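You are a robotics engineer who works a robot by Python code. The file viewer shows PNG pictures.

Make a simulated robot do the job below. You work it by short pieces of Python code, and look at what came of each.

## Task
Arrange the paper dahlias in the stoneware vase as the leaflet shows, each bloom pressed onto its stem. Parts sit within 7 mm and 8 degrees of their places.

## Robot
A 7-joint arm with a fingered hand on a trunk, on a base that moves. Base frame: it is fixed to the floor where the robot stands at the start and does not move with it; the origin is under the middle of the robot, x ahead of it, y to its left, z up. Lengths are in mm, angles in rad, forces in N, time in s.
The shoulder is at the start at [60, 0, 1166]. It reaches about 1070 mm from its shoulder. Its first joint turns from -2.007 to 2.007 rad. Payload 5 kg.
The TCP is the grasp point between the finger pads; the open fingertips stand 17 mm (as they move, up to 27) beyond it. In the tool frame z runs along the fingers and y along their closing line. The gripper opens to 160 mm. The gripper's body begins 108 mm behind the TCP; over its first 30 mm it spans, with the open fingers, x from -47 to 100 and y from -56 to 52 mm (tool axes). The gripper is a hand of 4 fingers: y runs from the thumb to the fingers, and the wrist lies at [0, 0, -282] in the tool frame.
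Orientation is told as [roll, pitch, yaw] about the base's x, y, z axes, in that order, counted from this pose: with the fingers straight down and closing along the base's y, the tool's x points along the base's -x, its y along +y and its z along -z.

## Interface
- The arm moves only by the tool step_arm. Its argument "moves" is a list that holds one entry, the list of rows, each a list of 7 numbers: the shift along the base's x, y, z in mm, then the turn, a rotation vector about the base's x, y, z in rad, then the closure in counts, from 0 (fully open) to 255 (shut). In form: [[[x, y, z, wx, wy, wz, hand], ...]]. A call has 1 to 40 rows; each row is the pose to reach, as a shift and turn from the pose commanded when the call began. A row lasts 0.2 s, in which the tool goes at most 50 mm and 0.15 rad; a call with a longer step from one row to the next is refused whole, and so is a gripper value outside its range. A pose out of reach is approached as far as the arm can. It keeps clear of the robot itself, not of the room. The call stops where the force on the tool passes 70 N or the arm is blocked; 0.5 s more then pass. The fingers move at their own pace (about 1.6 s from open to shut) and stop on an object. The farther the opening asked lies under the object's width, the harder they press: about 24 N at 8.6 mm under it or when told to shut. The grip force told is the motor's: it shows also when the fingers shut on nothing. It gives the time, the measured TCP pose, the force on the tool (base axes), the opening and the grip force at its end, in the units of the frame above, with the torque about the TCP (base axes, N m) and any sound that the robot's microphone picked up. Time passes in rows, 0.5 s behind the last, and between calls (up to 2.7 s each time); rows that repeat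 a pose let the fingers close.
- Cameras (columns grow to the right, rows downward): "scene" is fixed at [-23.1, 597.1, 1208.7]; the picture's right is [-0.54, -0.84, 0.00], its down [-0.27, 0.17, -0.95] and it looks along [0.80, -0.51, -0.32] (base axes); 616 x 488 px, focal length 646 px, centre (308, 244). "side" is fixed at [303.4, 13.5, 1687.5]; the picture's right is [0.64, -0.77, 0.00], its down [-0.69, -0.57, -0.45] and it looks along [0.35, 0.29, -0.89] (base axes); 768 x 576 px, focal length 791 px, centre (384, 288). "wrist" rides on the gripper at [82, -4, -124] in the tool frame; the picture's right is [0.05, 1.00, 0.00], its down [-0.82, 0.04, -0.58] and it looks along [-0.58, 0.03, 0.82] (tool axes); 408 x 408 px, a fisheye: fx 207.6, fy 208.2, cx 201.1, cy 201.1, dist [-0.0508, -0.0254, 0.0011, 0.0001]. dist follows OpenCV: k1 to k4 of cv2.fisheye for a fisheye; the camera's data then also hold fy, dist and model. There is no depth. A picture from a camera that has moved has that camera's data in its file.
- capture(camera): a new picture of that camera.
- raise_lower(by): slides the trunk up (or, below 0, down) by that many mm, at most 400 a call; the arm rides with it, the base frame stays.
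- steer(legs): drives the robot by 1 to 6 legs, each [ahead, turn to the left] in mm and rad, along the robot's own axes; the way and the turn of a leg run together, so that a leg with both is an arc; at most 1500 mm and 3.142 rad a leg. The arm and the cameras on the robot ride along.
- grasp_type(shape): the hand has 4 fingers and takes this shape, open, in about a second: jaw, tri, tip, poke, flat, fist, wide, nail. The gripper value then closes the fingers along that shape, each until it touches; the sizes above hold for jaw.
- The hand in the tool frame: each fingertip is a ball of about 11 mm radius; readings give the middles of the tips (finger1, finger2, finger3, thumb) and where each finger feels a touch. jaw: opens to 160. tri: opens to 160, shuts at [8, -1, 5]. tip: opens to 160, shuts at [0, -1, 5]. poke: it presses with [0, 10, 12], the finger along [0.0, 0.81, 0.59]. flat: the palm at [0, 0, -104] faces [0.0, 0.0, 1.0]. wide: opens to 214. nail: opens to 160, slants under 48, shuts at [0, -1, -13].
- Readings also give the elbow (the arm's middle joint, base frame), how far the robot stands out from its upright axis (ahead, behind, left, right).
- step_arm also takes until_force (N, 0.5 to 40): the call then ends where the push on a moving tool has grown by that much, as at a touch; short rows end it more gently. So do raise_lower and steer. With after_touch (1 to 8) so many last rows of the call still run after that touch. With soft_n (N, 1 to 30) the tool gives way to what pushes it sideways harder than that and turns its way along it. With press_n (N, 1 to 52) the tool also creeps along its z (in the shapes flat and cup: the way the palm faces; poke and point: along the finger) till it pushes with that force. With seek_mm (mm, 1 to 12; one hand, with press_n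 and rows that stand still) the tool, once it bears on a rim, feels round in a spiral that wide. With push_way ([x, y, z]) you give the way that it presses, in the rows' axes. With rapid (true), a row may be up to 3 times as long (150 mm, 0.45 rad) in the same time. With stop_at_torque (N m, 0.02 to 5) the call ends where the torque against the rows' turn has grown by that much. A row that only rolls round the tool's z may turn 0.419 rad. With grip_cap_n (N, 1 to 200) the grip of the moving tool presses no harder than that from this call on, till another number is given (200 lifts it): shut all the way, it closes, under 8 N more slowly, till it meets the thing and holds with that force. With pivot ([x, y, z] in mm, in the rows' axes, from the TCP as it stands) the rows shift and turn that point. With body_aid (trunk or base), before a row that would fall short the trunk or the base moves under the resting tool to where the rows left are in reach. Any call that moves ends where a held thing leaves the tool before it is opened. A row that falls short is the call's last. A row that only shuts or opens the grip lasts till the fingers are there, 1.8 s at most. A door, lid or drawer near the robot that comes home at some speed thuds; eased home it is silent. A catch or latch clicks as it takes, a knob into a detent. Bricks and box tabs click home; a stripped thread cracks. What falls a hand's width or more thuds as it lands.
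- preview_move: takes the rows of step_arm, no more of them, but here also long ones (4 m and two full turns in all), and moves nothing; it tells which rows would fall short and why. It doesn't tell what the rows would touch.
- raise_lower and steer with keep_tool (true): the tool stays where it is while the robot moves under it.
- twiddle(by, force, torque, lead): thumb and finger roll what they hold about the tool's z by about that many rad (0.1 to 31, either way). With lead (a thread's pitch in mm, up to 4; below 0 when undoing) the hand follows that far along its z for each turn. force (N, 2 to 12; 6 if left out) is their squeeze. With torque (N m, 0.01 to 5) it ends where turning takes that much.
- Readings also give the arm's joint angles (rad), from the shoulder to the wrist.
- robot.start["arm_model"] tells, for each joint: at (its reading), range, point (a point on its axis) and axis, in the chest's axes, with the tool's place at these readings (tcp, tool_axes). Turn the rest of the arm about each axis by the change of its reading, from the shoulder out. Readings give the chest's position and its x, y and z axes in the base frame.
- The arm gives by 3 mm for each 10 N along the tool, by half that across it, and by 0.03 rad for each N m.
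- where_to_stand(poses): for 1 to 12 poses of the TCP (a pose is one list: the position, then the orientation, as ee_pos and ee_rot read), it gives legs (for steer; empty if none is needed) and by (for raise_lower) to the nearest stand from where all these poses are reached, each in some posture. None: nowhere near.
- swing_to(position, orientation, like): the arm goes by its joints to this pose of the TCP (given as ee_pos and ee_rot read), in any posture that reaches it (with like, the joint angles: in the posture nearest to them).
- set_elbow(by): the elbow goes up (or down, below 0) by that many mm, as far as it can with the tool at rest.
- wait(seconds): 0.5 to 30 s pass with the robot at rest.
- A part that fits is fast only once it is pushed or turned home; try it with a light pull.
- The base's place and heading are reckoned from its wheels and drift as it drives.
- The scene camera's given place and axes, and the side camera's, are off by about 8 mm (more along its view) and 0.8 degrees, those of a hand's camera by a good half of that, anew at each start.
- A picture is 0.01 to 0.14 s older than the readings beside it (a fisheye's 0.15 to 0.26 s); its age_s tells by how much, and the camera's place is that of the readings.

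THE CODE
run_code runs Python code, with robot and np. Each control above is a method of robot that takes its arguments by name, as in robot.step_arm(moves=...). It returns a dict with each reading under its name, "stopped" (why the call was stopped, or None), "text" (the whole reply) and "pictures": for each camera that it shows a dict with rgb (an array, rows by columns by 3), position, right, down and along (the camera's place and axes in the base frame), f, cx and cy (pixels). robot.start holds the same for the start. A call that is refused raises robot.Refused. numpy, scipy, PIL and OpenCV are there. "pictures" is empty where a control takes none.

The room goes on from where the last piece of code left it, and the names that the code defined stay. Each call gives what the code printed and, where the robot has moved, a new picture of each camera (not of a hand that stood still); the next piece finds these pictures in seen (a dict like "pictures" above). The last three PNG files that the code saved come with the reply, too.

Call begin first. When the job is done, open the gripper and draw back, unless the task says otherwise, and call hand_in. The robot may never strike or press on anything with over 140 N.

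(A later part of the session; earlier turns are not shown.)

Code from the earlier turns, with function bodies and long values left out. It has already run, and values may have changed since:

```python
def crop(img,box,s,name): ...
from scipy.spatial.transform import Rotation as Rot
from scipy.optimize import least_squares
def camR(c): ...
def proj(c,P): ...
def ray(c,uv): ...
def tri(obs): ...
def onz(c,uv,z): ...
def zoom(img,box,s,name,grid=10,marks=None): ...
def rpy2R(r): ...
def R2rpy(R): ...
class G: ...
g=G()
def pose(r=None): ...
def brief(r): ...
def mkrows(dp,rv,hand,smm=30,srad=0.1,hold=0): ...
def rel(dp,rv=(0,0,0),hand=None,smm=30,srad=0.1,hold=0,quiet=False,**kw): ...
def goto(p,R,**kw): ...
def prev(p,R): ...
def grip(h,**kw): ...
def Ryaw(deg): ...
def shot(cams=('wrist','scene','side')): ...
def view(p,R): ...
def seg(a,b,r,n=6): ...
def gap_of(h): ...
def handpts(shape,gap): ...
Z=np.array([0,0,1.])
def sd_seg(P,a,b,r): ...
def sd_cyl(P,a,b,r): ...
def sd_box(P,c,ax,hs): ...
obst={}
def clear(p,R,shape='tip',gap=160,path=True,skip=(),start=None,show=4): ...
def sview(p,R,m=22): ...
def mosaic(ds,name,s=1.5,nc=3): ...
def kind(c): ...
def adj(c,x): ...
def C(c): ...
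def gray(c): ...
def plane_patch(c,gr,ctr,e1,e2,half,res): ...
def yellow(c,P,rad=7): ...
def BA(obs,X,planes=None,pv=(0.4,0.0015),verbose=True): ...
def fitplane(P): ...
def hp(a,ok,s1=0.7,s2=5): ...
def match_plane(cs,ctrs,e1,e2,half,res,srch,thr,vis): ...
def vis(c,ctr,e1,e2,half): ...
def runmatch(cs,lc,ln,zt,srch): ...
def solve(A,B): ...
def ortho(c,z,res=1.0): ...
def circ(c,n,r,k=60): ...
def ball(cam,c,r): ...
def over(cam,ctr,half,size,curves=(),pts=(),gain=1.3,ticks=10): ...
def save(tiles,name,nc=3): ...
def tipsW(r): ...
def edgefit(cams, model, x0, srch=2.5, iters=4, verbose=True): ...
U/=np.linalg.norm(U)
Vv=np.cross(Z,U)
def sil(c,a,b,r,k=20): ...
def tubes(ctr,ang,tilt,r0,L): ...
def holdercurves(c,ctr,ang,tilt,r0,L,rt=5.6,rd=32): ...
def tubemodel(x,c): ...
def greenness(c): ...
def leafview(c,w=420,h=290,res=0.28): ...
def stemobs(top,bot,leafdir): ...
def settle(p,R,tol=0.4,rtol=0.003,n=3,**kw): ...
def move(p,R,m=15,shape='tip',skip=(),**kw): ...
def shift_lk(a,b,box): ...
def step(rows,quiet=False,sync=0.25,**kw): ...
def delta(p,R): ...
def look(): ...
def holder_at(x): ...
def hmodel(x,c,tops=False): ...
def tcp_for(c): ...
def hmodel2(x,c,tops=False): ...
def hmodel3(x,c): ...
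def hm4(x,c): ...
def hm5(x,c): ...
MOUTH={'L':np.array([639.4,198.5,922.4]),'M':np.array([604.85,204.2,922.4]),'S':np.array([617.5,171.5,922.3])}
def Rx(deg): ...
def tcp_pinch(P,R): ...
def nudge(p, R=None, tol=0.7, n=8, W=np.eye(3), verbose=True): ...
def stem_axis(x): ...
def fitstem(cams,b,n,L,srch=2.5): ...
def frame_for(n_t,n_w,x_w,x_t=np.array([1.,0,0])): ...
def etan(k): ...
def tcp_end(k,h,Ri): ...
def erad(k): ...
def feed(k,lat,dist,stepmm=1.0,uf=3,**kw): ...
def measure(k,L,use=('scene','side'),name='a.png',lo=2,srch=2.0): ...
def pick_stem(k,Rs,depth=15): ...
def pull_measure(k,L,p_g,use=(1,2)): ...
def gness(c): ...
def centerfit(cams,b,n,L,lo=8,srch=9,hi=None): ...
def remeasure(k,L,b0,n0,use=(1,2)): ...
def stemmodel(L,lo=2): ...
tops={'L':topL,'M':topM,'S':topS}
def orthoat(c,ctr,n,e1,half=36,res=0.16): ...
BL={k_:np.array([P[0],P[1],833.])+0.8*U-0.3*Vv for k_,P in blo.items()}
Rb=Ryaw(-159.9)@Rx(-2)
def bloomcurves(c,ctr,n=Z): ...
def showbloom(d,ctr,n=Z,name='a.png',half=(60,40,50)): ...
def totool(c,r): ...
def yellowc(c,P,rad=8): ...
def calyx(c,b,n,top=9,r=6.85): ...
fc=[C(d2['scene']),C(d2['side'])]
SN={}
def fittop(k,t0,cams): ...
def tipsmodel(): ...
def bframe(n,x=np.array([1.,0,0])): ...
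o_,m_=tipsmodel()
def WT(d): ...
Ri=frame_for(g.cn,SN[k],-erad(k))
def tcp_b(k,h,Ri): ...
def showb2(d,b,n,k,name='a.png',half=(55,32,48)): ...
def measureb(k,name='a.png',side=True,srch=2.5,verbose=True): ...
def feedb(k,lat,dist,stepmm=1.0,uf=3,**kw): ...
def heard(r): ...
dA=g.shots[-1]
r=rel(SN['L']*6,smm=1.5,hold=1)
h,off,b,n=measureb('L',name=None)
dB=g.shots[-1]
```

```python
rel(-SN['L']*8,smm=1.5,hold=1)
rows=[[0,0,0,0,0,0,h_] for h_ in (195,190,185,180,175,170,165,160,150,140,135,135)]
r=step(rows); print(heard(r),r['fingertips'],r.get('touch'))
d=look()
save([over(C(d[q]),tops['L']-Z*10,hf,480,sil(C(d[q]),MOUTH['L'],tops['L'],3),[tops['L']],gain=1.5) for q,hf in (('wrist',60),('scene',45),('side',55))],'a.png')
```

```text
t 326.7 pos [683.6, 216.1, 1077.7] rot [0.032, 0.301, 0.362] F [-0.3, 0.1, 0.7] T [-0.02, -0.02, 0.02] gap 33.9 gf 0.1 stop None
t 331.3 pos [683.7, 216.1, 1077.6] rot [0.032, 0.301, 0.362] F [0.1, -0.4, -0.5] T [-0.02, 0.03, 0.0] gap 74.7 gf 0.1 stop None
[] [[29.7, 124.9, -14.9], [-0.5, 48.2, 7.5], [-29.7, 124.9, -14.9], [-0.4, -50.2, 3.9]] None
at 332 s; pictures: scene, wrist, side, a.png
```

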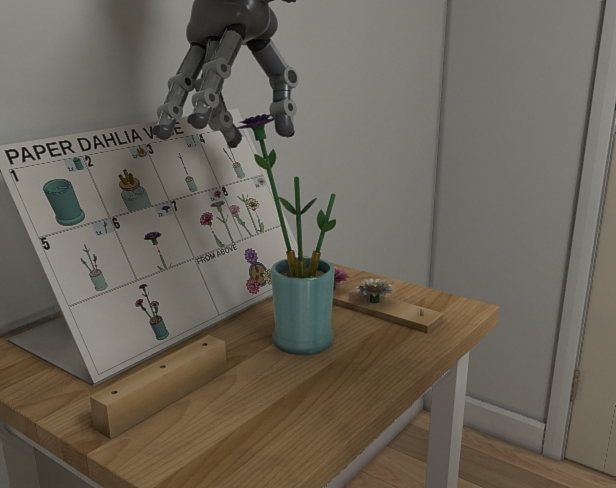

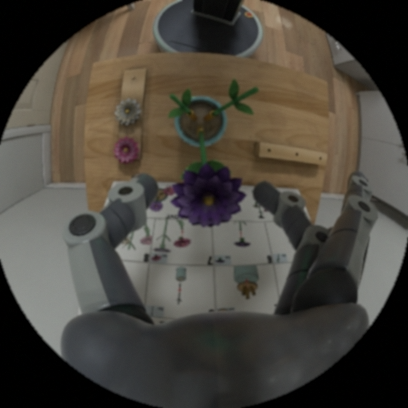

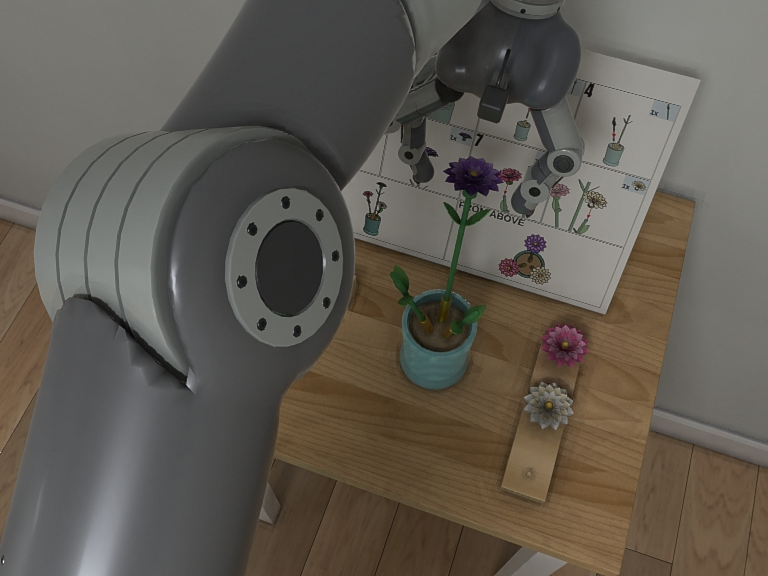

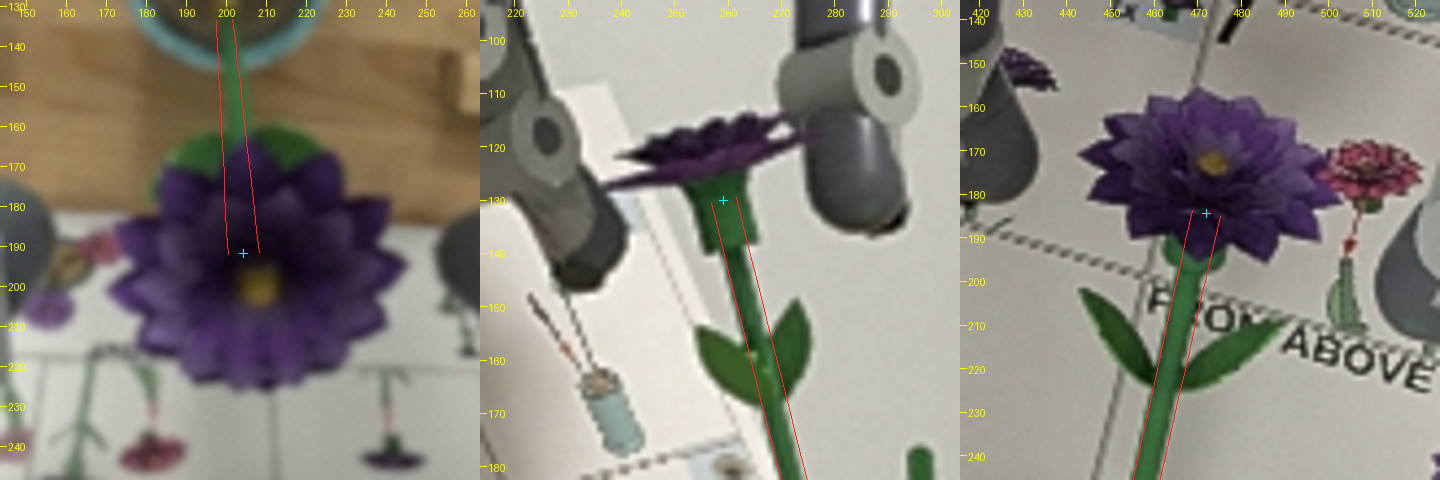

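```python
def leafang(k,sc,sd,pts):
    A,e1_=tri([(sc,pts[0][0]),(sd,pts[0][1])]); B,e2_=tri([(sc,pts[1][0]),(sd,pts[1][1])]); v=A-B; v*=np.sign(v@etan(k))
    print(k,'span',np.linalg.norm(v),'turn ccw deg',np.degrees(np.arctan2(-v@erad(k),v@etan(k))),e1_,e2_)
sc,sd=C(d['scene']),C(d['side'])
save([over(c_,tops['L']-Z*36+U*-10,28,700,gain=1.5,ticks=5) for c_ in (fc[0],fc[1],sc,sd)],'a.png',2)
```

```text
at 332 s; pictures: a.png
```

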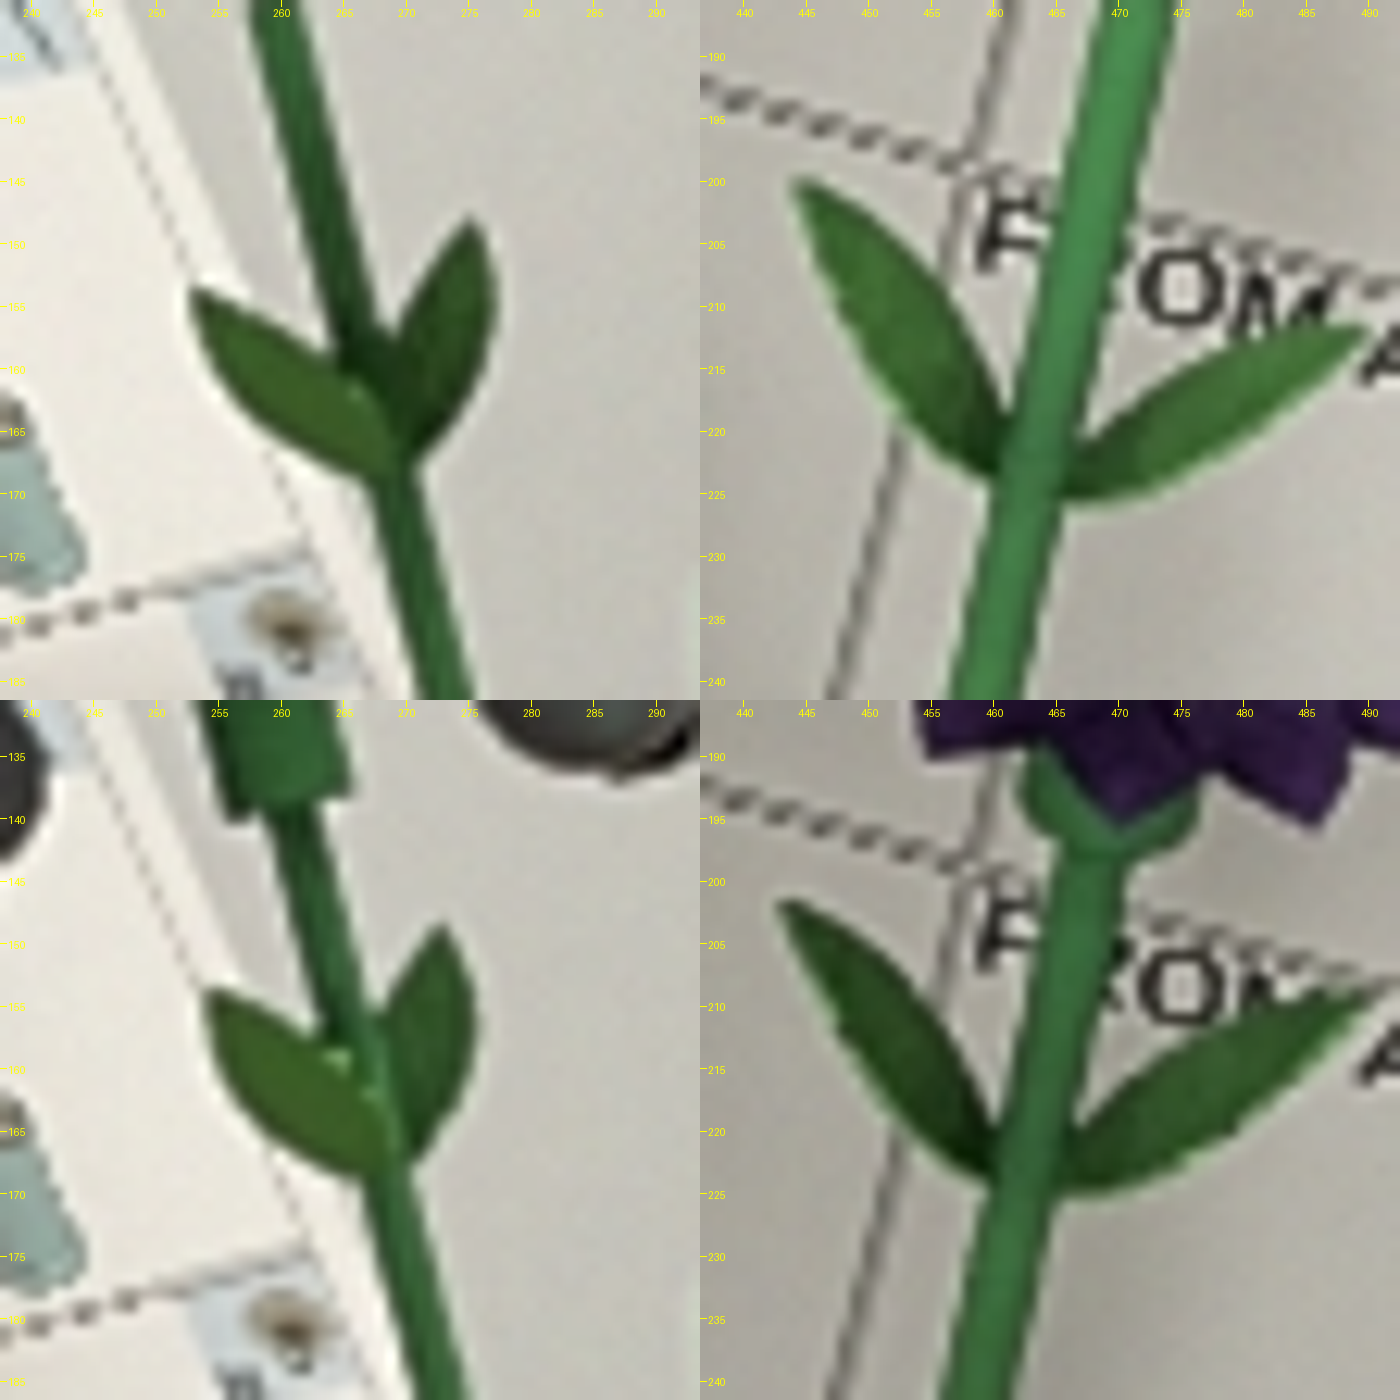

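```python
leafang('L',fc[0],fc[1],[((252.5,153.3),(443.7,199.7)),((275.2,147.5),(490.2,211.7))])
leafang('L',sc,sd,[((254.0,153.6),(442.5,201.6)),((272.8,148.2),(490.5,208.8))])
```

```text
L span 45.765999781132734 turn ccw deg 1.5902614382970668 [array([0.1, 0.1]), array([-0. , -0.2])] [array([0.1, 0. ]), array([-0. , -0.1])]
L span 46.22826050434436 turn ccw deg 9.68515609139966 [array([0., 0.]), array([-0., -0.])] [array([-0.1, -0. ]), array([0. , 0.1])]
at 332 s; pictures: none, as the robot has not moved
```

```python
k='L'
g.cb=np.array([0.3,-0.3,25.0])
pt=tcp_b(k,-11.7,Ri)-erad(k)*1.0
goto(pt,Ri,smm=3,hold=1)
nudge(pt,tol=0.9,n=4,W=np.array([erad(k),0.3*etan(k),0.7*SN[k]]),verbose=False)
step([[0,0,0,0,0,0,152]]*2,quiet=True)
r=step([[0,0,0,0,0,0,190]]*8,grip_cap_n=4); print(r['fingertips'],r.get('touch'))
a=np.radians(-9)
r=step([[0,0,0,*(SN[k]*a*i/6),190] for i in range(1,7)]+[[0,0,0,*(SN[k]*a),190]]); print(r.get('touch'))
r=step([[0,0,0,0,0,0,h_] for h_ in (170,160,150,135,135)])
rel(SN[k]*40,smm=8,hold=1)
d=look()
sc,sd=C(d['scene']),C(d['side'])
save([over(c_,tops['L']-Z*30+U*-10,35,700,gain=1.5,ticks=5) for c_ in (sc,sd)],'a.png',2)
```

```text
t 333.0 pos [685.7, 214.7, 1086.3] rot [0.038, 0.29, 0.363] F [0.3, -0.1, 0.2] T [0.0, 0.01, 0.0] gap 74.6 gf 0.1 stop None
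t 333.0 pos [685.7, 214.7, 1086.3] rot [0.038, 0.29, 0.363] F [0.3, -0.1, 0.2] T [0.0, 0.01, 0.0] gap 74.6 gf 0.1 stop None
t 336.5 pos [685.9, 214.7, 1086.1] rot [0.038, 0.29, 0.363] F [-0.4, 0.3, -1.0] T [0.0, -0.03, -0.01] gap 52.9 gf 3.6 stop None
[[29.9, 108.2, -1.8], [0.0, 34.8, 6.0], [-30.2, 106.3, -2.0], [0.8, -40.1, 3.7]] [None, [0.1, 26.5, 4.2], None, [-1.1, -29.6, 2.6]]
t 338.3 pos [685.9, 215.7, 1085.4] rot [-0.005, 0.294, 0.197] F [-0.6, -1.1, 0.2] T [0.0, 0.0, -0.01] gap 52.9 gf 3.7 stop None
[None, [1.0, 27.5, 5.1], None, [-1.7, -28.9, 2.0]]
t 340.4 pos [685.6, 215.6, 1085.6] rot [-0.004, 0.292, 0.195] F [0.3, 0.3, -1.1] T [-0.03, 0.01, 0.02] gap 74.3 gf 0.0 stop None
t 342.1 pos [698.7, 218.5, 1123.3] rot [-0.004, 0.292, 0.195] F [0.2, -0.4, 0.3] T [0.02, -0.03, 0.01] gap 74.4 gf 0.1 stop None
at 343 s; pictures: scene, wrist, side, a.png
```

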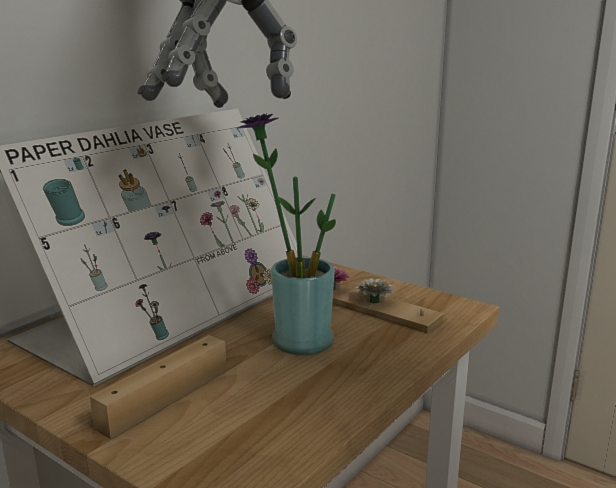

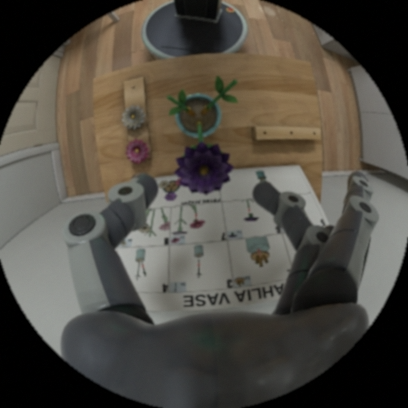

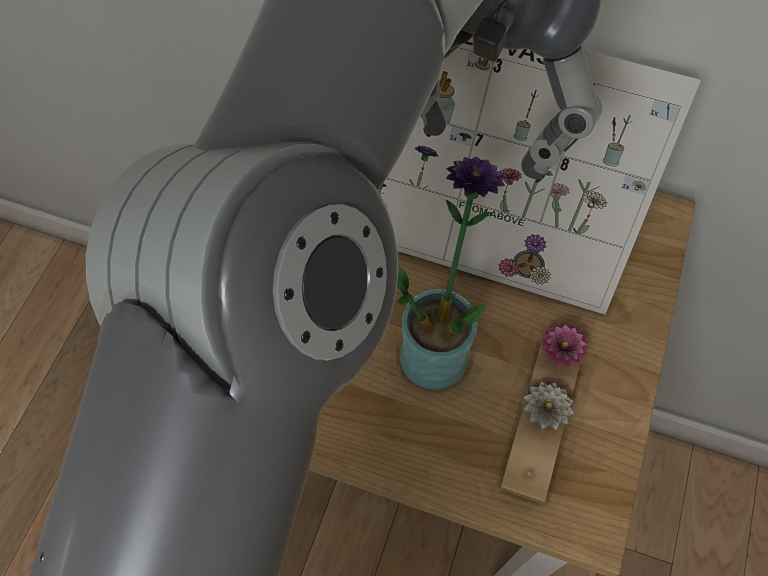

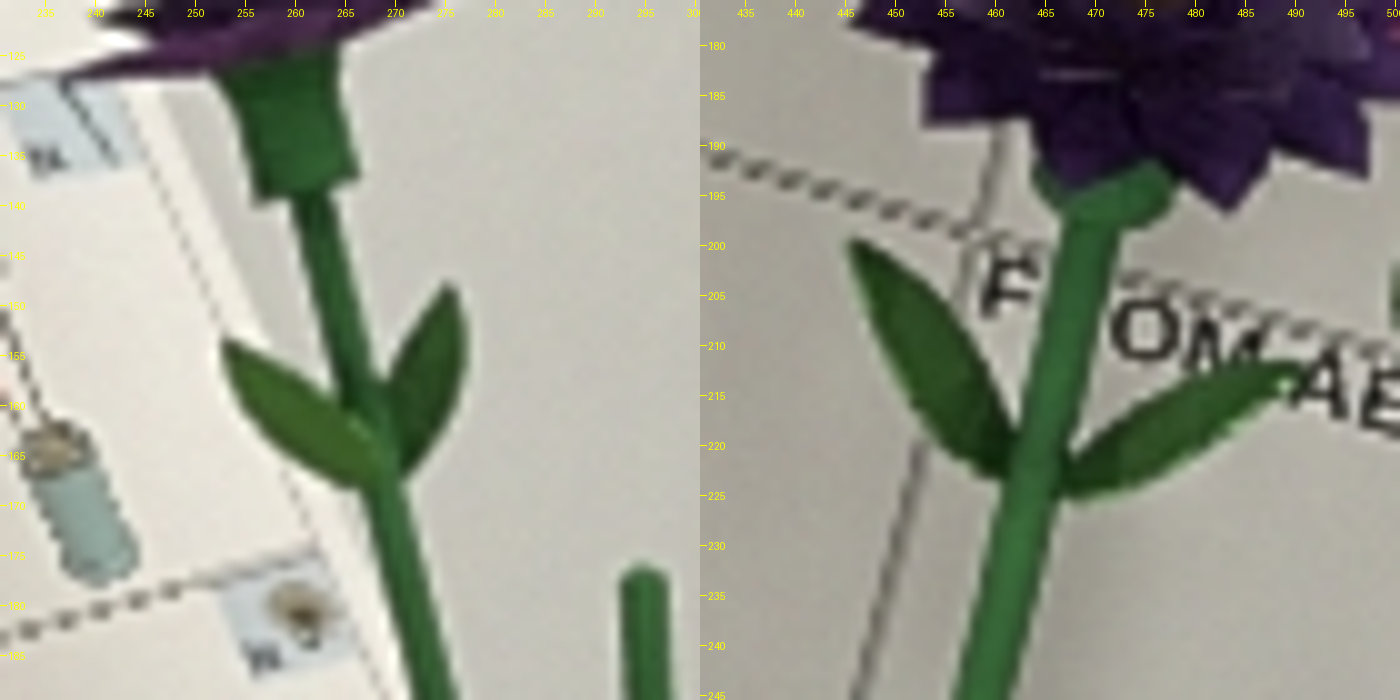

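```python
leafang('L',sc,sd,[((252.6,153.2),(445.2,199.3)),((275.4,147.5),(491,212))])
def bloomobs(k):
    t=tops[k].copy();n=SN[k].copy()
    return lambda P:np.minimum(sd_cyl(P,t+n*3,t+n*16,28.5),sd_cyl(P,t-n*12,t+n*5,8))
obst['bloomL']=bloomobs('L')
def pick_bloom(nm):
    pb=tcp_pinch(BL[nm],Rb)
    move(pb+Z*45,Rb,hold=1,hand=128)
    move(pb,Rb,smm=8,hold=2,skip=(nm,),m=8)
    nudge(pb,tol=0.8,W=np.array([U,0.3*Vv,0.8*Z]),verbose=False)
    d=look(); showbloom(d,BL[nm]); print(g.last['elbow'])
move((690,200,1160),pose()[1])
move((620,40,1160),Ryaw(-70))
move((660,20,1100),Rb)
move((717,70,980),Rb,hand=128)
print(g.last['elbow'],g.last['joint angles'])
pick_bloom('pink')
```

```text
L span 45.26503930008008 turn ccw deg 0.6265202705979807 [array([0.1, 0. ]), array([-0. , -0.1])] [array([0.1, 0.1]), array([-0. , -0.2])]
clear [('bloomL', (25.7, 'f0', 0.0)), ('stemL', (54.7, 'f0', 0.0)), ('stemM', (129.2, 'f0', 0.0))]
t 343.6 pos [689.4, 198.3, 1157.3] rot [-0.002, 0.292, 0.195] F [-1.1, 0.3, -0.3] T [0.0, 0.01, 0.02] gap 74.4 gf 0.1 stop None
clear [('bloomL', (43.6, 'f0', 0.29)), ('stemL', (65.5, 'f0', 0.21)), ('stemM', (140.2, 'f0', 0.17))]
t 347.1 pos [621.0, 42.3, 1161.8] rot [0.002, 0.001, -1.223] F [-0.3, 0.0, -0.3] T [-0.02, 0.02, -0.03] gap 75.1 gf 0.2 stop None
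clear [('bloomL', (99.6, 'idle30', 0.0)), ('stemS', (119.5, 'thumb', 1.0)), ('stemL', (124.0, 'thumb', 1.0))]
t 351.3 pos [658.9, 20.6, 1099.8] rot [0.034, -0.007, -2.791] F [0.2, 0.8, -0.2] T [0.0, 0.0, -0.01] gap 75.1 gf 0.0 stop None
clear [('stemL', (55.9, 'thumb', 1.0)), ('stemS', (57.4, 'thumb', 0.92)), ('bloomL', (60.3, 'body', 1.0))]
t 352.8 pos [716.9, 67.8, 979.4] rot [0.035, -0.003, -2.793] F [-0.4, -0.2, 0.3] T [0.04, -0.04, 0.02] gap 78.5 gf 0.1 stop None
[358.4, 244.7, 1293.5] [-0.792, 1.466, -1.445, 1.347, 0.88, 1.742, 0.147]
clear [('pink', (31.2, 'thumb', 1.0)), ('vase', (48.1, 'thumb', 1.0)), ('stemS', (51.6, 'body', 1.0))]
t 354.3 pos [718.8, 77.3, 883.0] rot [0.034, 0.001, -2.795] F [-0.6, 0.8, -0.4] T [0.02, 0.02, -0.06] gap 78.5 gf 0.1 stop None
clear [('table', (20.2, 'thumb', 1.0)), ('bloomL', (38.5, 'body', 1.0)), ('stemS', (40.2, 'body', 1.0))]
t 355.9 pos [717.7, 79.0, 839.6] rot [0.034, 0.001, -2.795] F [0.3, -0.8, 0.0] T [0.0, -0.02, 0.02] gap 78.5 gf 0.1 stop None
t 357.0 pos [718.2, 78.4, 837.3] rot [0.034, 0.001, -2.793] F [0.7, 0.2, 0.3] T [0.01, 0.03, -0.02] gap 78.5 gf 0.1 stop None
[362.6, 239.9, 1212.4]
at 358 s; pictures: scene, wrist, side, a.png
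```

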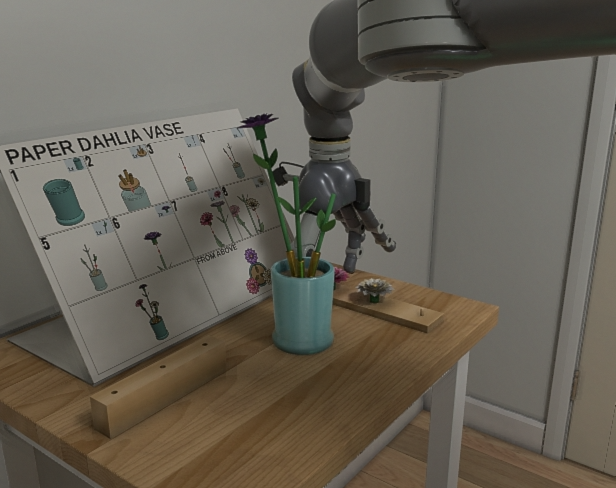

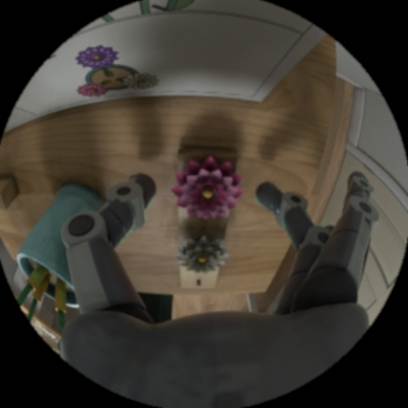

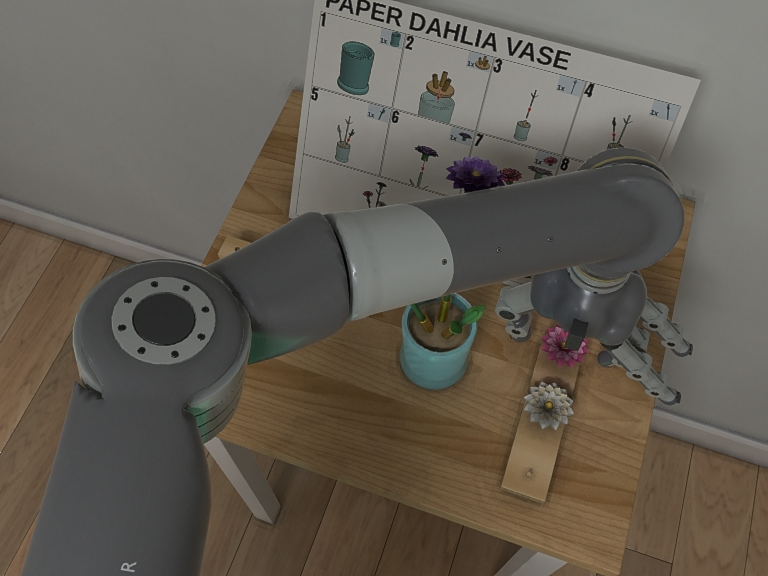

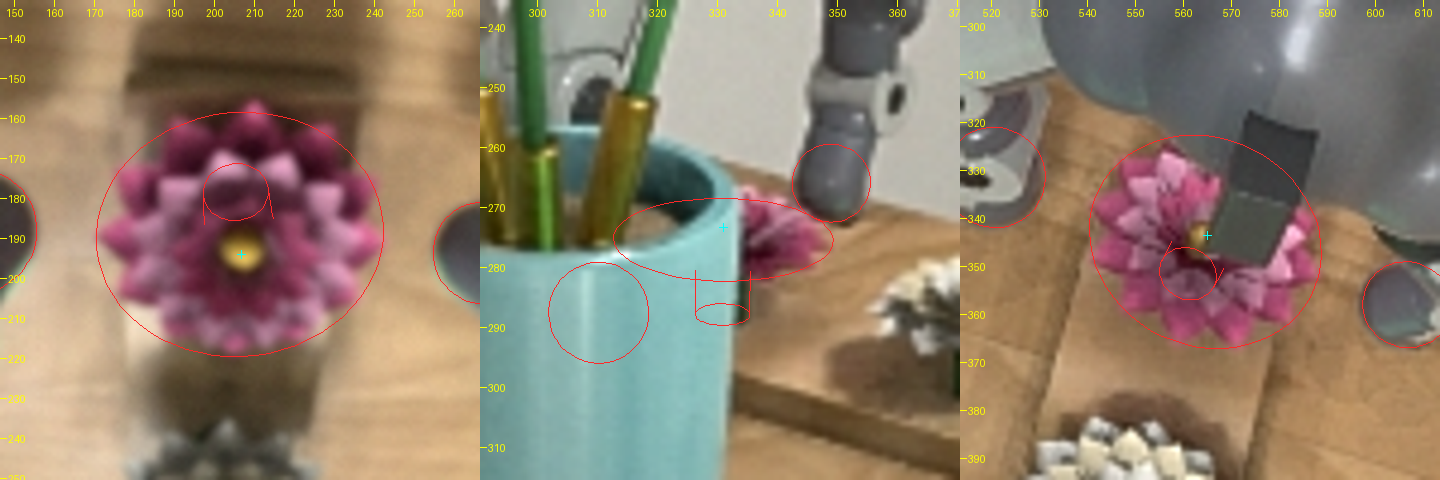

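```python
r=robot.set_elbow(by=150); g.last=r; brief(r); print(r['elbow'])
def grab_bloom(nm,dz=1.2):
    pb=tcp_pinch(BL[nm],Rb)+Z*dz
    nudge(pb,tol=0.8,W=np.array([U,0.3*Vv,0.9*Z]),verbose=False)
    step([[0,0,0,0,0,0,152]]*2,quiet=True)
    r=step([[0,0,0,0,0,0,195]]*8,grip_cap_n=5); print(r['fingertips'],r.get('touch'))
    r=step([[0,0,0,0,0,0,195]]*4,grip_cap_n=9)
    g.pre[nm]=look(); p_b,R_b=pose()
    r=rel([0,0,30],smm=3,until_force=6,hold=2); print(r['fingertips'],r.get('touch'))
    d=look(); p,R=pose()
    g.cn=R_b.T@Z; g.cb=R_b.T@(BL[nm]-19.5*Z-p_b); print(g.cb,g.cn)
    Fb=bframe(g.cn); ct=g.cb+19.5*g.cn
    save([over(WT(q),np.array([0,0,5.]),42,600,[],list(ct+np.vstack([o_,m_,[[0,0,4]]])@Fb.T),gain=1.8) for q in (g.pre[nm],d)],'a.png',2)
    obst.pop(nm)
grab_bloom('pink')
```

```text
t 359.5 pos [718.7, 77.6, 837.9] rot [0.036, 0.0, -2.793] F [0.6, -0.1, 0.1] T [0.02, 0.02, -0.01] gap 78.6 gf 0.1 stop None
[402.8, 145.7, 1357.5]
t 361.8 pos [717.7, 77.6, 839.3] rot [0.034, 0.002, -2.791] F [-0.1, 0.8, 0.2] T [-0.02, -0.02, 0.0] gap 78.6 gf 0.1 stop None
t 365.2 pos [717.7, 77.7, 839.3] rot [0.034, 0.002, -2.791] F [-0.2, -1.1, -0.3] T [-0.02, 0.02, 0.0] gap 53.2 gf 4.8 stop None
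[[30.5, 103.3, 0.8], [0.1, 37.0, 6.2], [-30.1, 101.7, 2.5], [0.4, -39.0, 3.7]] [None, [0.7, 27.6, 6.5], None, [1.4, -28.9, 4.4]]
t 366.1 pos [717.7, 77.7, 839.3] rot [0.034, 0.002, -2.791] F [0.2, -0.2, -1.1] T [0.04, 0.0, -0.01] gap 52.1 gf 9.1 stop None
t 369.3 pos [717.7, 78.1, 869.0] rot [0.034, 0.002, -2.791] F [-0.6, 0.2, -0.2] T [-0.02, 0.0, 0.0] gap 52.1 gf 8.9 stop None
[[30.0, 94.6, 3.6], [-0.3, 35.5, 5.9], [-30.8, 95.8, 4.3], [0.4, -39.0, 3.7]] [None, [1.3, 28.6, 7.3], None, [1.0, -29.1, 5.6]]
[ 0.35 -0.47 25.8 ] [ 0.    0.03 -1.  ]
at 370 s; pictures: scene, wrist, side, a.png
```

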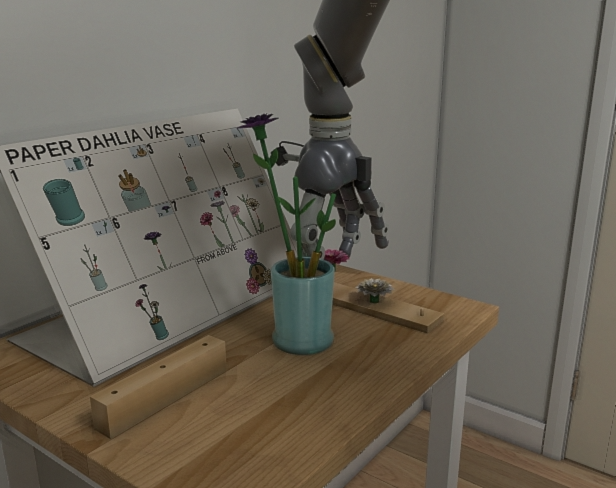

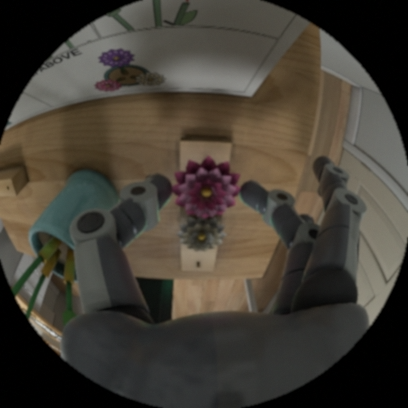

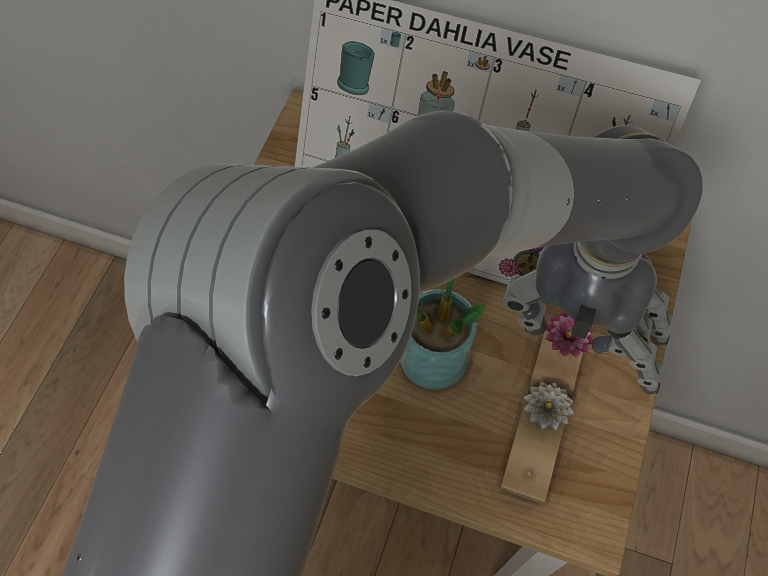

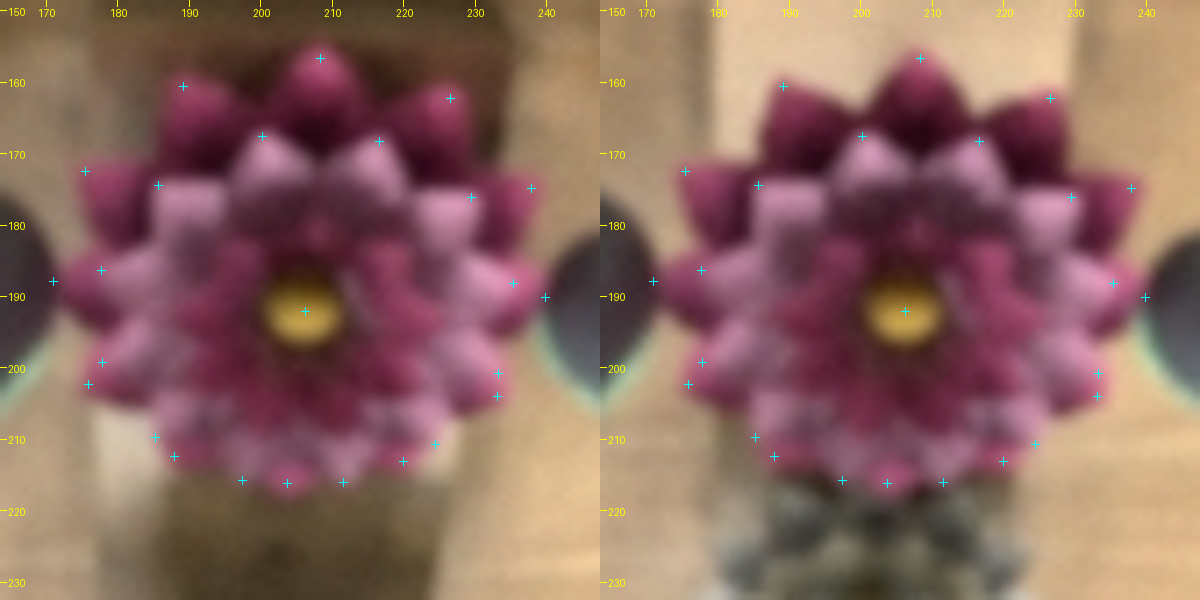

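```python
move((715,45,930),Rb,smm=15)
move((620,0,1000),Rb,smm=25)
move((440,60,1100),Ryaw(-115)@Rx(-2),smm=25)
move((380,330,1130),Ryaw(-33)@Rx(-2),smm=25,hold=1)
d1=look(); print(g.last['elbow'],g.last['joint angles'])
move((380,330,1130),Ryaw(20)@Rx(-2),smm=25,hold=1)
move((380,380,1130),Ryaw(20)@Rx(-2),smm=25,hold=1)
d2=look()
ct1=[totool(C(d['scene']),d['r']) for d in (d1,d2)]
xb=edgefit(ct1,lambda x,c:calyx(c,x[:3],g.cn,11),g.cb,srch=2.5)
fc=[C(d1['scene']),C(d2['side'])]
T=[]
for k in 'MS':
    tops[k],SN[k],tl=fittop(k,tops[k],fc); T+=tl
    obst['stem'+k]=stemobs(tops[k],MOUTH[k],etan(k))
T+=[over(c,g.cb+10*g.cn,40,400,calyx(c,xb,g.cn,11)) for c in ct1]
save(T[::2]+T[1::2],'a.png')
k='M'
for nm,xw in (('thumb in',etan(k)),('cam out',erad(k))):
    Ri=frame_for(g.cn,SN[k],xw); print(nm,np.degrees(R2rpy(Ri))); clear(tcp_b(k,-13,Ri),Ri,gap=74,path=False)
```

```text
clear [('stemS', (44.7, 'body', 0.0)), ('white', (48.2, 'f0', 0.0)), ('bloomL', (50.4, 'body', 0.0))]
t 371.4 pos [714.5, 45.5, 929.2] rot [0.034, 0.002, -2.791] F [-0.7, -1.0, 0.0] T [0.01, 0.02, -0.03] gap 52.1 gf 8.5 stop None
clear [('stemS', (68.2, 'thumb', 0.17)), ('white', (78.6, 'thumb', 0.0)), ('bloomL', (79.6, 'body', 0.0))]
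t 373.0 pos [620.5, -1.0, 1000.6] rot [0.036, 0.004, -2.791] F [0.1, -0.5, 0.3] T [0.0, 0.03, -0.02] gap 52.1 gf 8.8 stop None
clear [('stemS', (100.4, 'thumb', 0.04)), ('bloomL', (119.0, 'cam', 0.25)), ('vase', (141.3, 'thumb', 0.0))]
t 375.2 pos [438.2, 59.1, 1100.8] rot [0.036, -0.003, -2.002] F [0.1, 0.8, -1.0] T [0.01, 0.04, -0.01] gap 52.1 gf 8.7 stop None
clear [('stemM', (91.1, 'idle30', 0.38)), ('bloomL', (112.8, 'idle30', 0.33)), ('stemS', (126.9, 'idle30', 0.21))]
t 378.7 pos [380.5, 331.4, 1129.5] rot [0.034, 0.005, -0.578] F [0.7, -0.1, -0.7] T [0.0, -0.02, -0.01] gap 52.1 gf 8.8 stop None
[127.7, 97.0, 1617.0] [-1.072, 0.211, -0.305, 2.03, -0.178, 1.026, -0.555]
clear [('stemM', (208.6, 'thumb', 1.0)), ('bloomL', (254.4, 'idle-30', 0.0)), ('stemL', (265.2, 'idle-30', 0.0))]
t 381.7 pos [380.2, 331.2, 1130.7] rot [0.036, -0.006, 0.353] F [-0.8, 0.1, 0.5] T [-0.03, 0.05, -0.03] gap 52.1 gf 8.6 stop None
clear [('stemM', (209.0, 'thumb', 0.0)), ('bloomL', (265.9, 'thumb', 0.0)), ('stemS', (276.3, 'thumb', 0.0))]
t 382.7 pos [379.5, 378.6, 1131.9] rot [0.035, -0.003, 0.349] F [0.0, 0.0, 0.8] T [0.0, 0.01, -0.03] gap 52.1 gf 8.4 stop None
fit [ 1.64 -1.03 26.24] mad 0.01 75
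M top [ 579.02  226.88 1034.49] len 117.22006809208617 tilt vs tube -0.5715996857741144 2.146952905374492
S top [612.04 149.89 996.72] len 77.67067352675046 tilt vs tube -1.3905800111777877 1.6018225808366535
thumb in [-14.85   0.66  50.47]
clear [('bloomL', (32.3, 'thumb', 1.0)), ('stemM', (33.7, 'f0', 1.0)), ('stemL', (43.2, 'thumb', 1.0)), ('stemS', (63.2, 'thumb', 1.0))]
cam out [  1.37 -16.68 -39.31]
clear [('stemM', (29.7, 'f0', 1.0)), ('bloomL', (43.0, 'idle-30', 1.0)), ('stemL', (49.1, 'idle-30', 1.0)), ('stemS', (75.2, 'thumb', 1.0))]
at 383 s; pictures: scene, wrist, side, a.png
```

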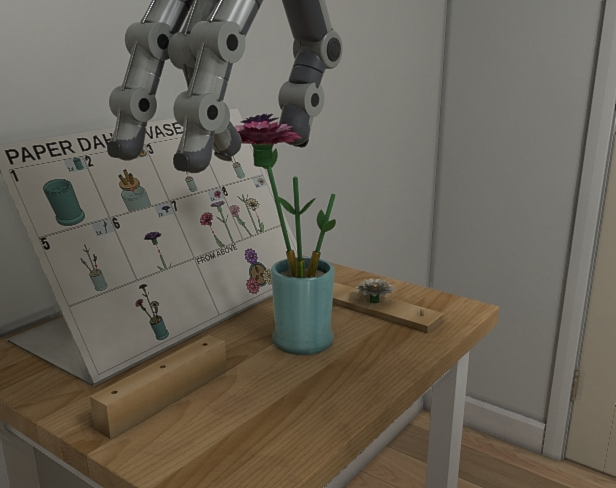

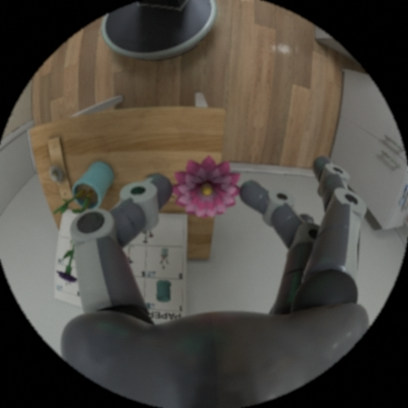

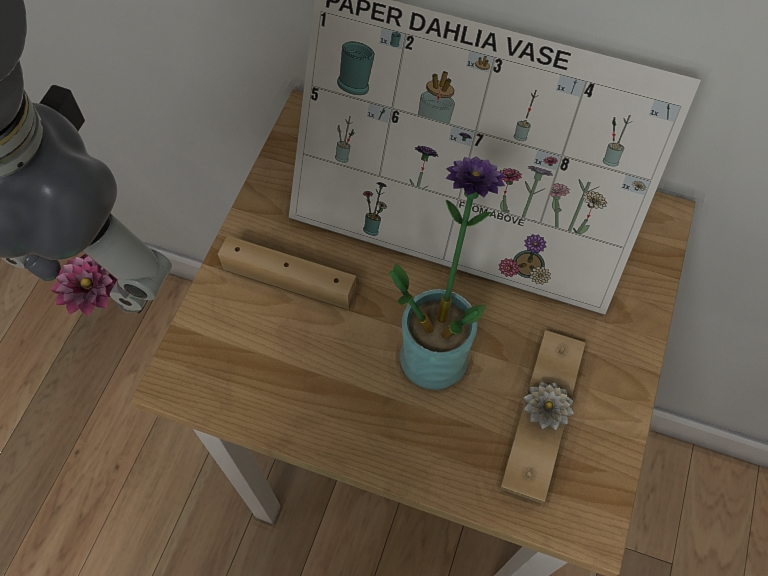

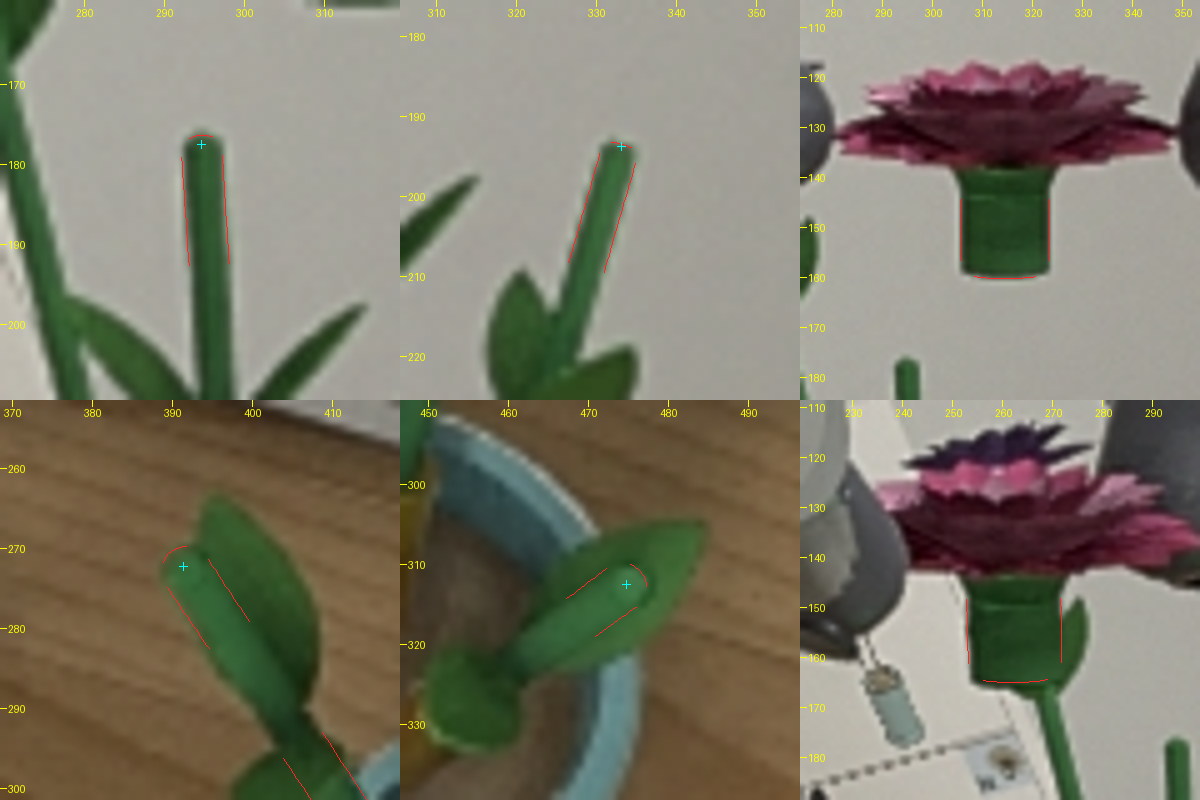

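```python
g.cb=np.array([1.3,-1.0,26.0]); k='M'
xw=Rot.from_rotvec(SN[k]*np.radians(60)).apply(erad(k))
Ri=frame_for(g.cn,SN[k],xw); print(np.degrees(R2rpy(Ri))); clear(tcp_b(k,-13,Ri),Ri,gap=74,path=False)
move(tcp_b(k,50,Ri)+erad(k)*20,Ri,smm=20,srad=0.06)
move(tcp_b(k,12,Ri),Ri,smm=8,hold=2)
d=look(); p,R=pose(); print(g.last['elbow'],g.last['joint angles'])
showb2(d,p+R@g.cb,R@g.cn,k)
```

```text
[-12.97  -7.71  21.6 ]
clear [('stemM', (34.2, 'f0', 1.0)), ('bloomL', (55.1, 'thumb', 1.0)), ('stemS', (56.3, 'thumb', 1.0)), ('stemL', (65.3, 'thumb', 1.0))]
clear [('stemM', (61.4, 'thumb', 1.0)), ('bloomL', (86.5, 'thumb', 1.0)), ('stemL', (105.6, 'thumb', 1.0))]
t 385.8 pos [550.3, 253.6, 1100.0] rot [-0.223, -0.134, 0.374] F [0.1, -0.5, 0.0] T [0.0, -0.02, -0.04] gap 52.1 gf 8.8 stop None
clear [('stemM', (31.8, 'f0', 1.0)), ('bloomL', (61.5, 'thumb', 1.0)), ('stemL', (74.4, 'thumb', 1.0))]
t 387.6 pos [570.5, 234.1, 1070.9] rot [-0.223, -0.136, 0.375] F [-1.6, 0.0, 0.1] T [0.0, 0.0, 0.04] gap 52.1 gf 9.2 stop None
[219.1, 145.8, 1573.9] [-0.805, 0.497, -0.316, 1.826, -0.367, 0.867, -1.527]
at 388 s; pictures: scene, wrist, side, a.png
```

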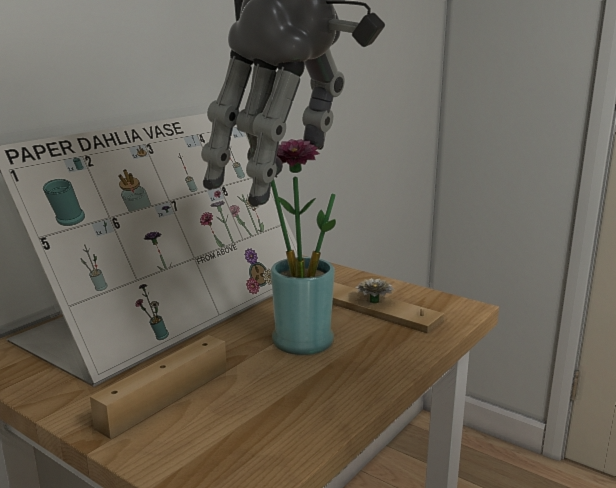

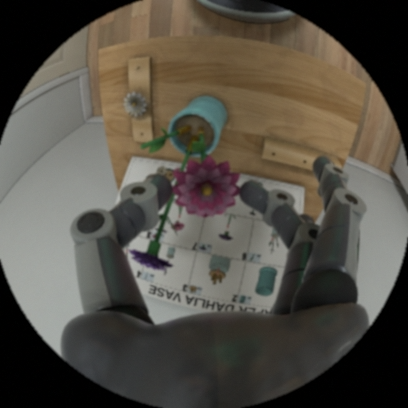

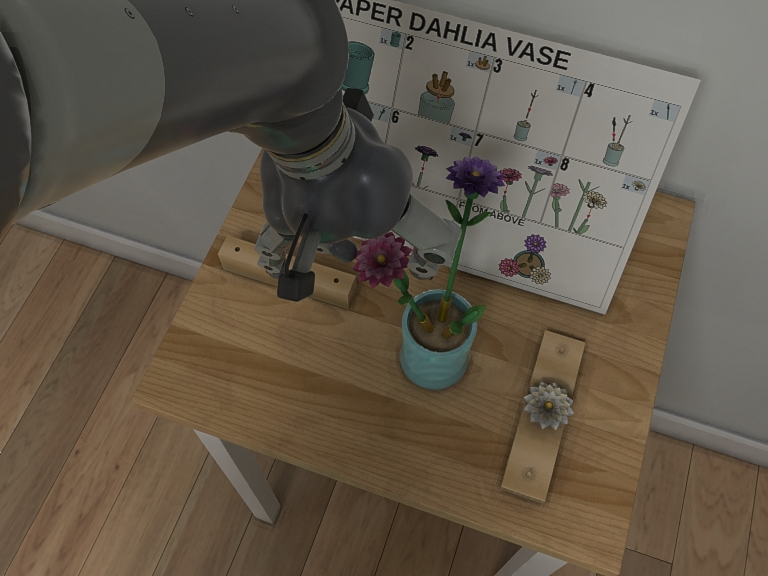

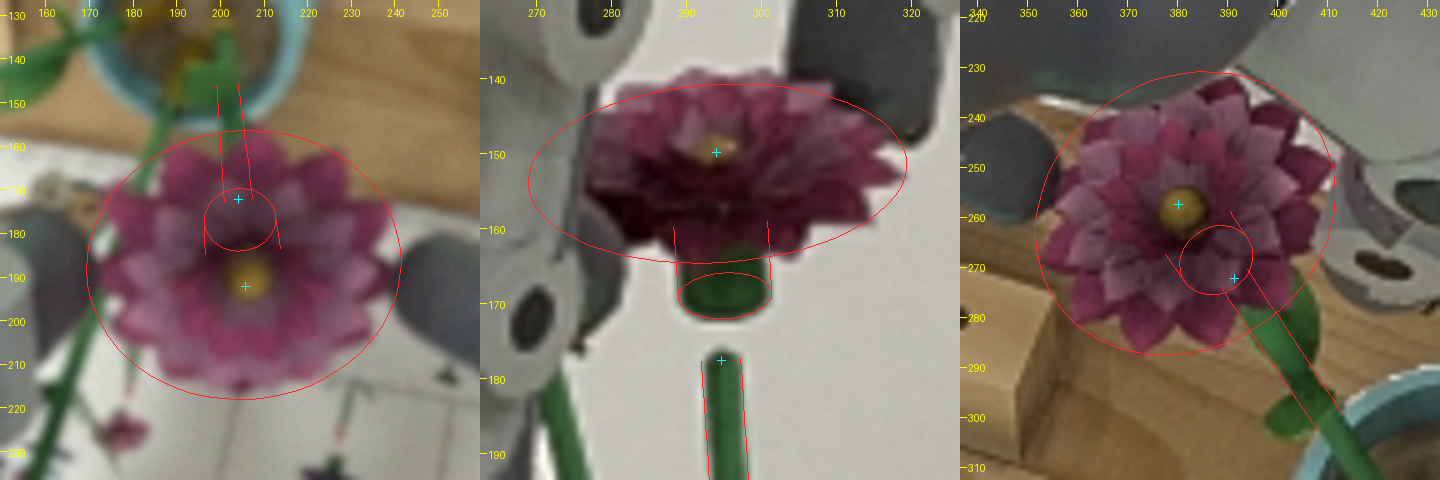

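```python
def measureb2(k,name='a.png',srch=2.0,top=5):
    d=look(); p,R=pose(); cams={q:C(d[q]) for q in ('wrist','scene','side')}
    b0,n=p+R@g.cb,R@g.cn
    sc=cams['scene']; v=b0-sc['position']; v/=np.linalg.norm(v); e1=np.cross(v,Z); e1/=np.linalg.norm(e1); e2=np.cross(v,e1)
    y=edgefit([sc],lambda y,c:calyx(c,b0+y[0]*e1+y[1]*e2,n,top),[0.01,0.01],srch=srch,iters=5,verbose=False); b1=b0+y[0]*e1+y[1]*e2
    ys,area=yellowc(cams['side'],b0+23.6*n,rad=7); uv=proj(sc,b1)
    s=least_squares(lambda b:np.concatenate([(proj(sc,b)-uv)/0.15,(proj(cams['side'],b+23.6*n)-ys)/0.3,(b-b0)/1.0]),b0); b=s.x
    h=(b-tops[k])@SN[k]; off=b-tops[k]-h*SN[k]; o0=b0-tops[k]-((b0-tops[k])@SN[k])*SN[k]
    print('h %.1f off(tan,rad) %.2f %.2f | by pose %.1f %.2f %.2f | res'%(h,off@etan(k),off@erad(k),(b0-tops[k])@SN[k],o0@etan(k),o0@erad(k)),s.fun[:4],'area %.0f'%area,'tool',R.T@(b-p))
    if name: save([over(c,b+n*8,hf,480,(calyx(c,b,n,top) if kind(c)=='scene' else [])+sil(c,tops[k]-SN[k]*70,tops[k],3),[b+23.6*n,tops[k]],gain=1.5) for c,hf in zip(cams.values(),(50,24,34))],name)
    return h,off,b,n
h,off,b,n=measureb2('M',name=None)
rel(-off-SN[k]*(h-4),smm=4,hold=1)
h,off,b,n=measureb2('M')
```

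```text
h 10.6 off(tan,rad) 1.28 0.35 | by pose 12.0 1.39 0.53 | res [ 1.35  0.5  -0.66 -2.32] area 67 tool [ 1.11 -1.16 27.39]
t 389.5 pos [572.3, 234.2, 1064.1] rot [-0.224, -0.137, 0.373] F [-0.5, -0.1, -0.7] T [0.0, -0.03, 0.0] gap 52.1 gf 9.2 stop None
h 4.7 off(tan,rad) -0.70 0.53 | by pose 5.3 0.10 1.49 | res [ 0.98  0.39 -0.62 -1.44] area 64 tool [ 0.13 -1.46 26.59]
at 390 s; pictures: scene, wrist, side, a.png
```

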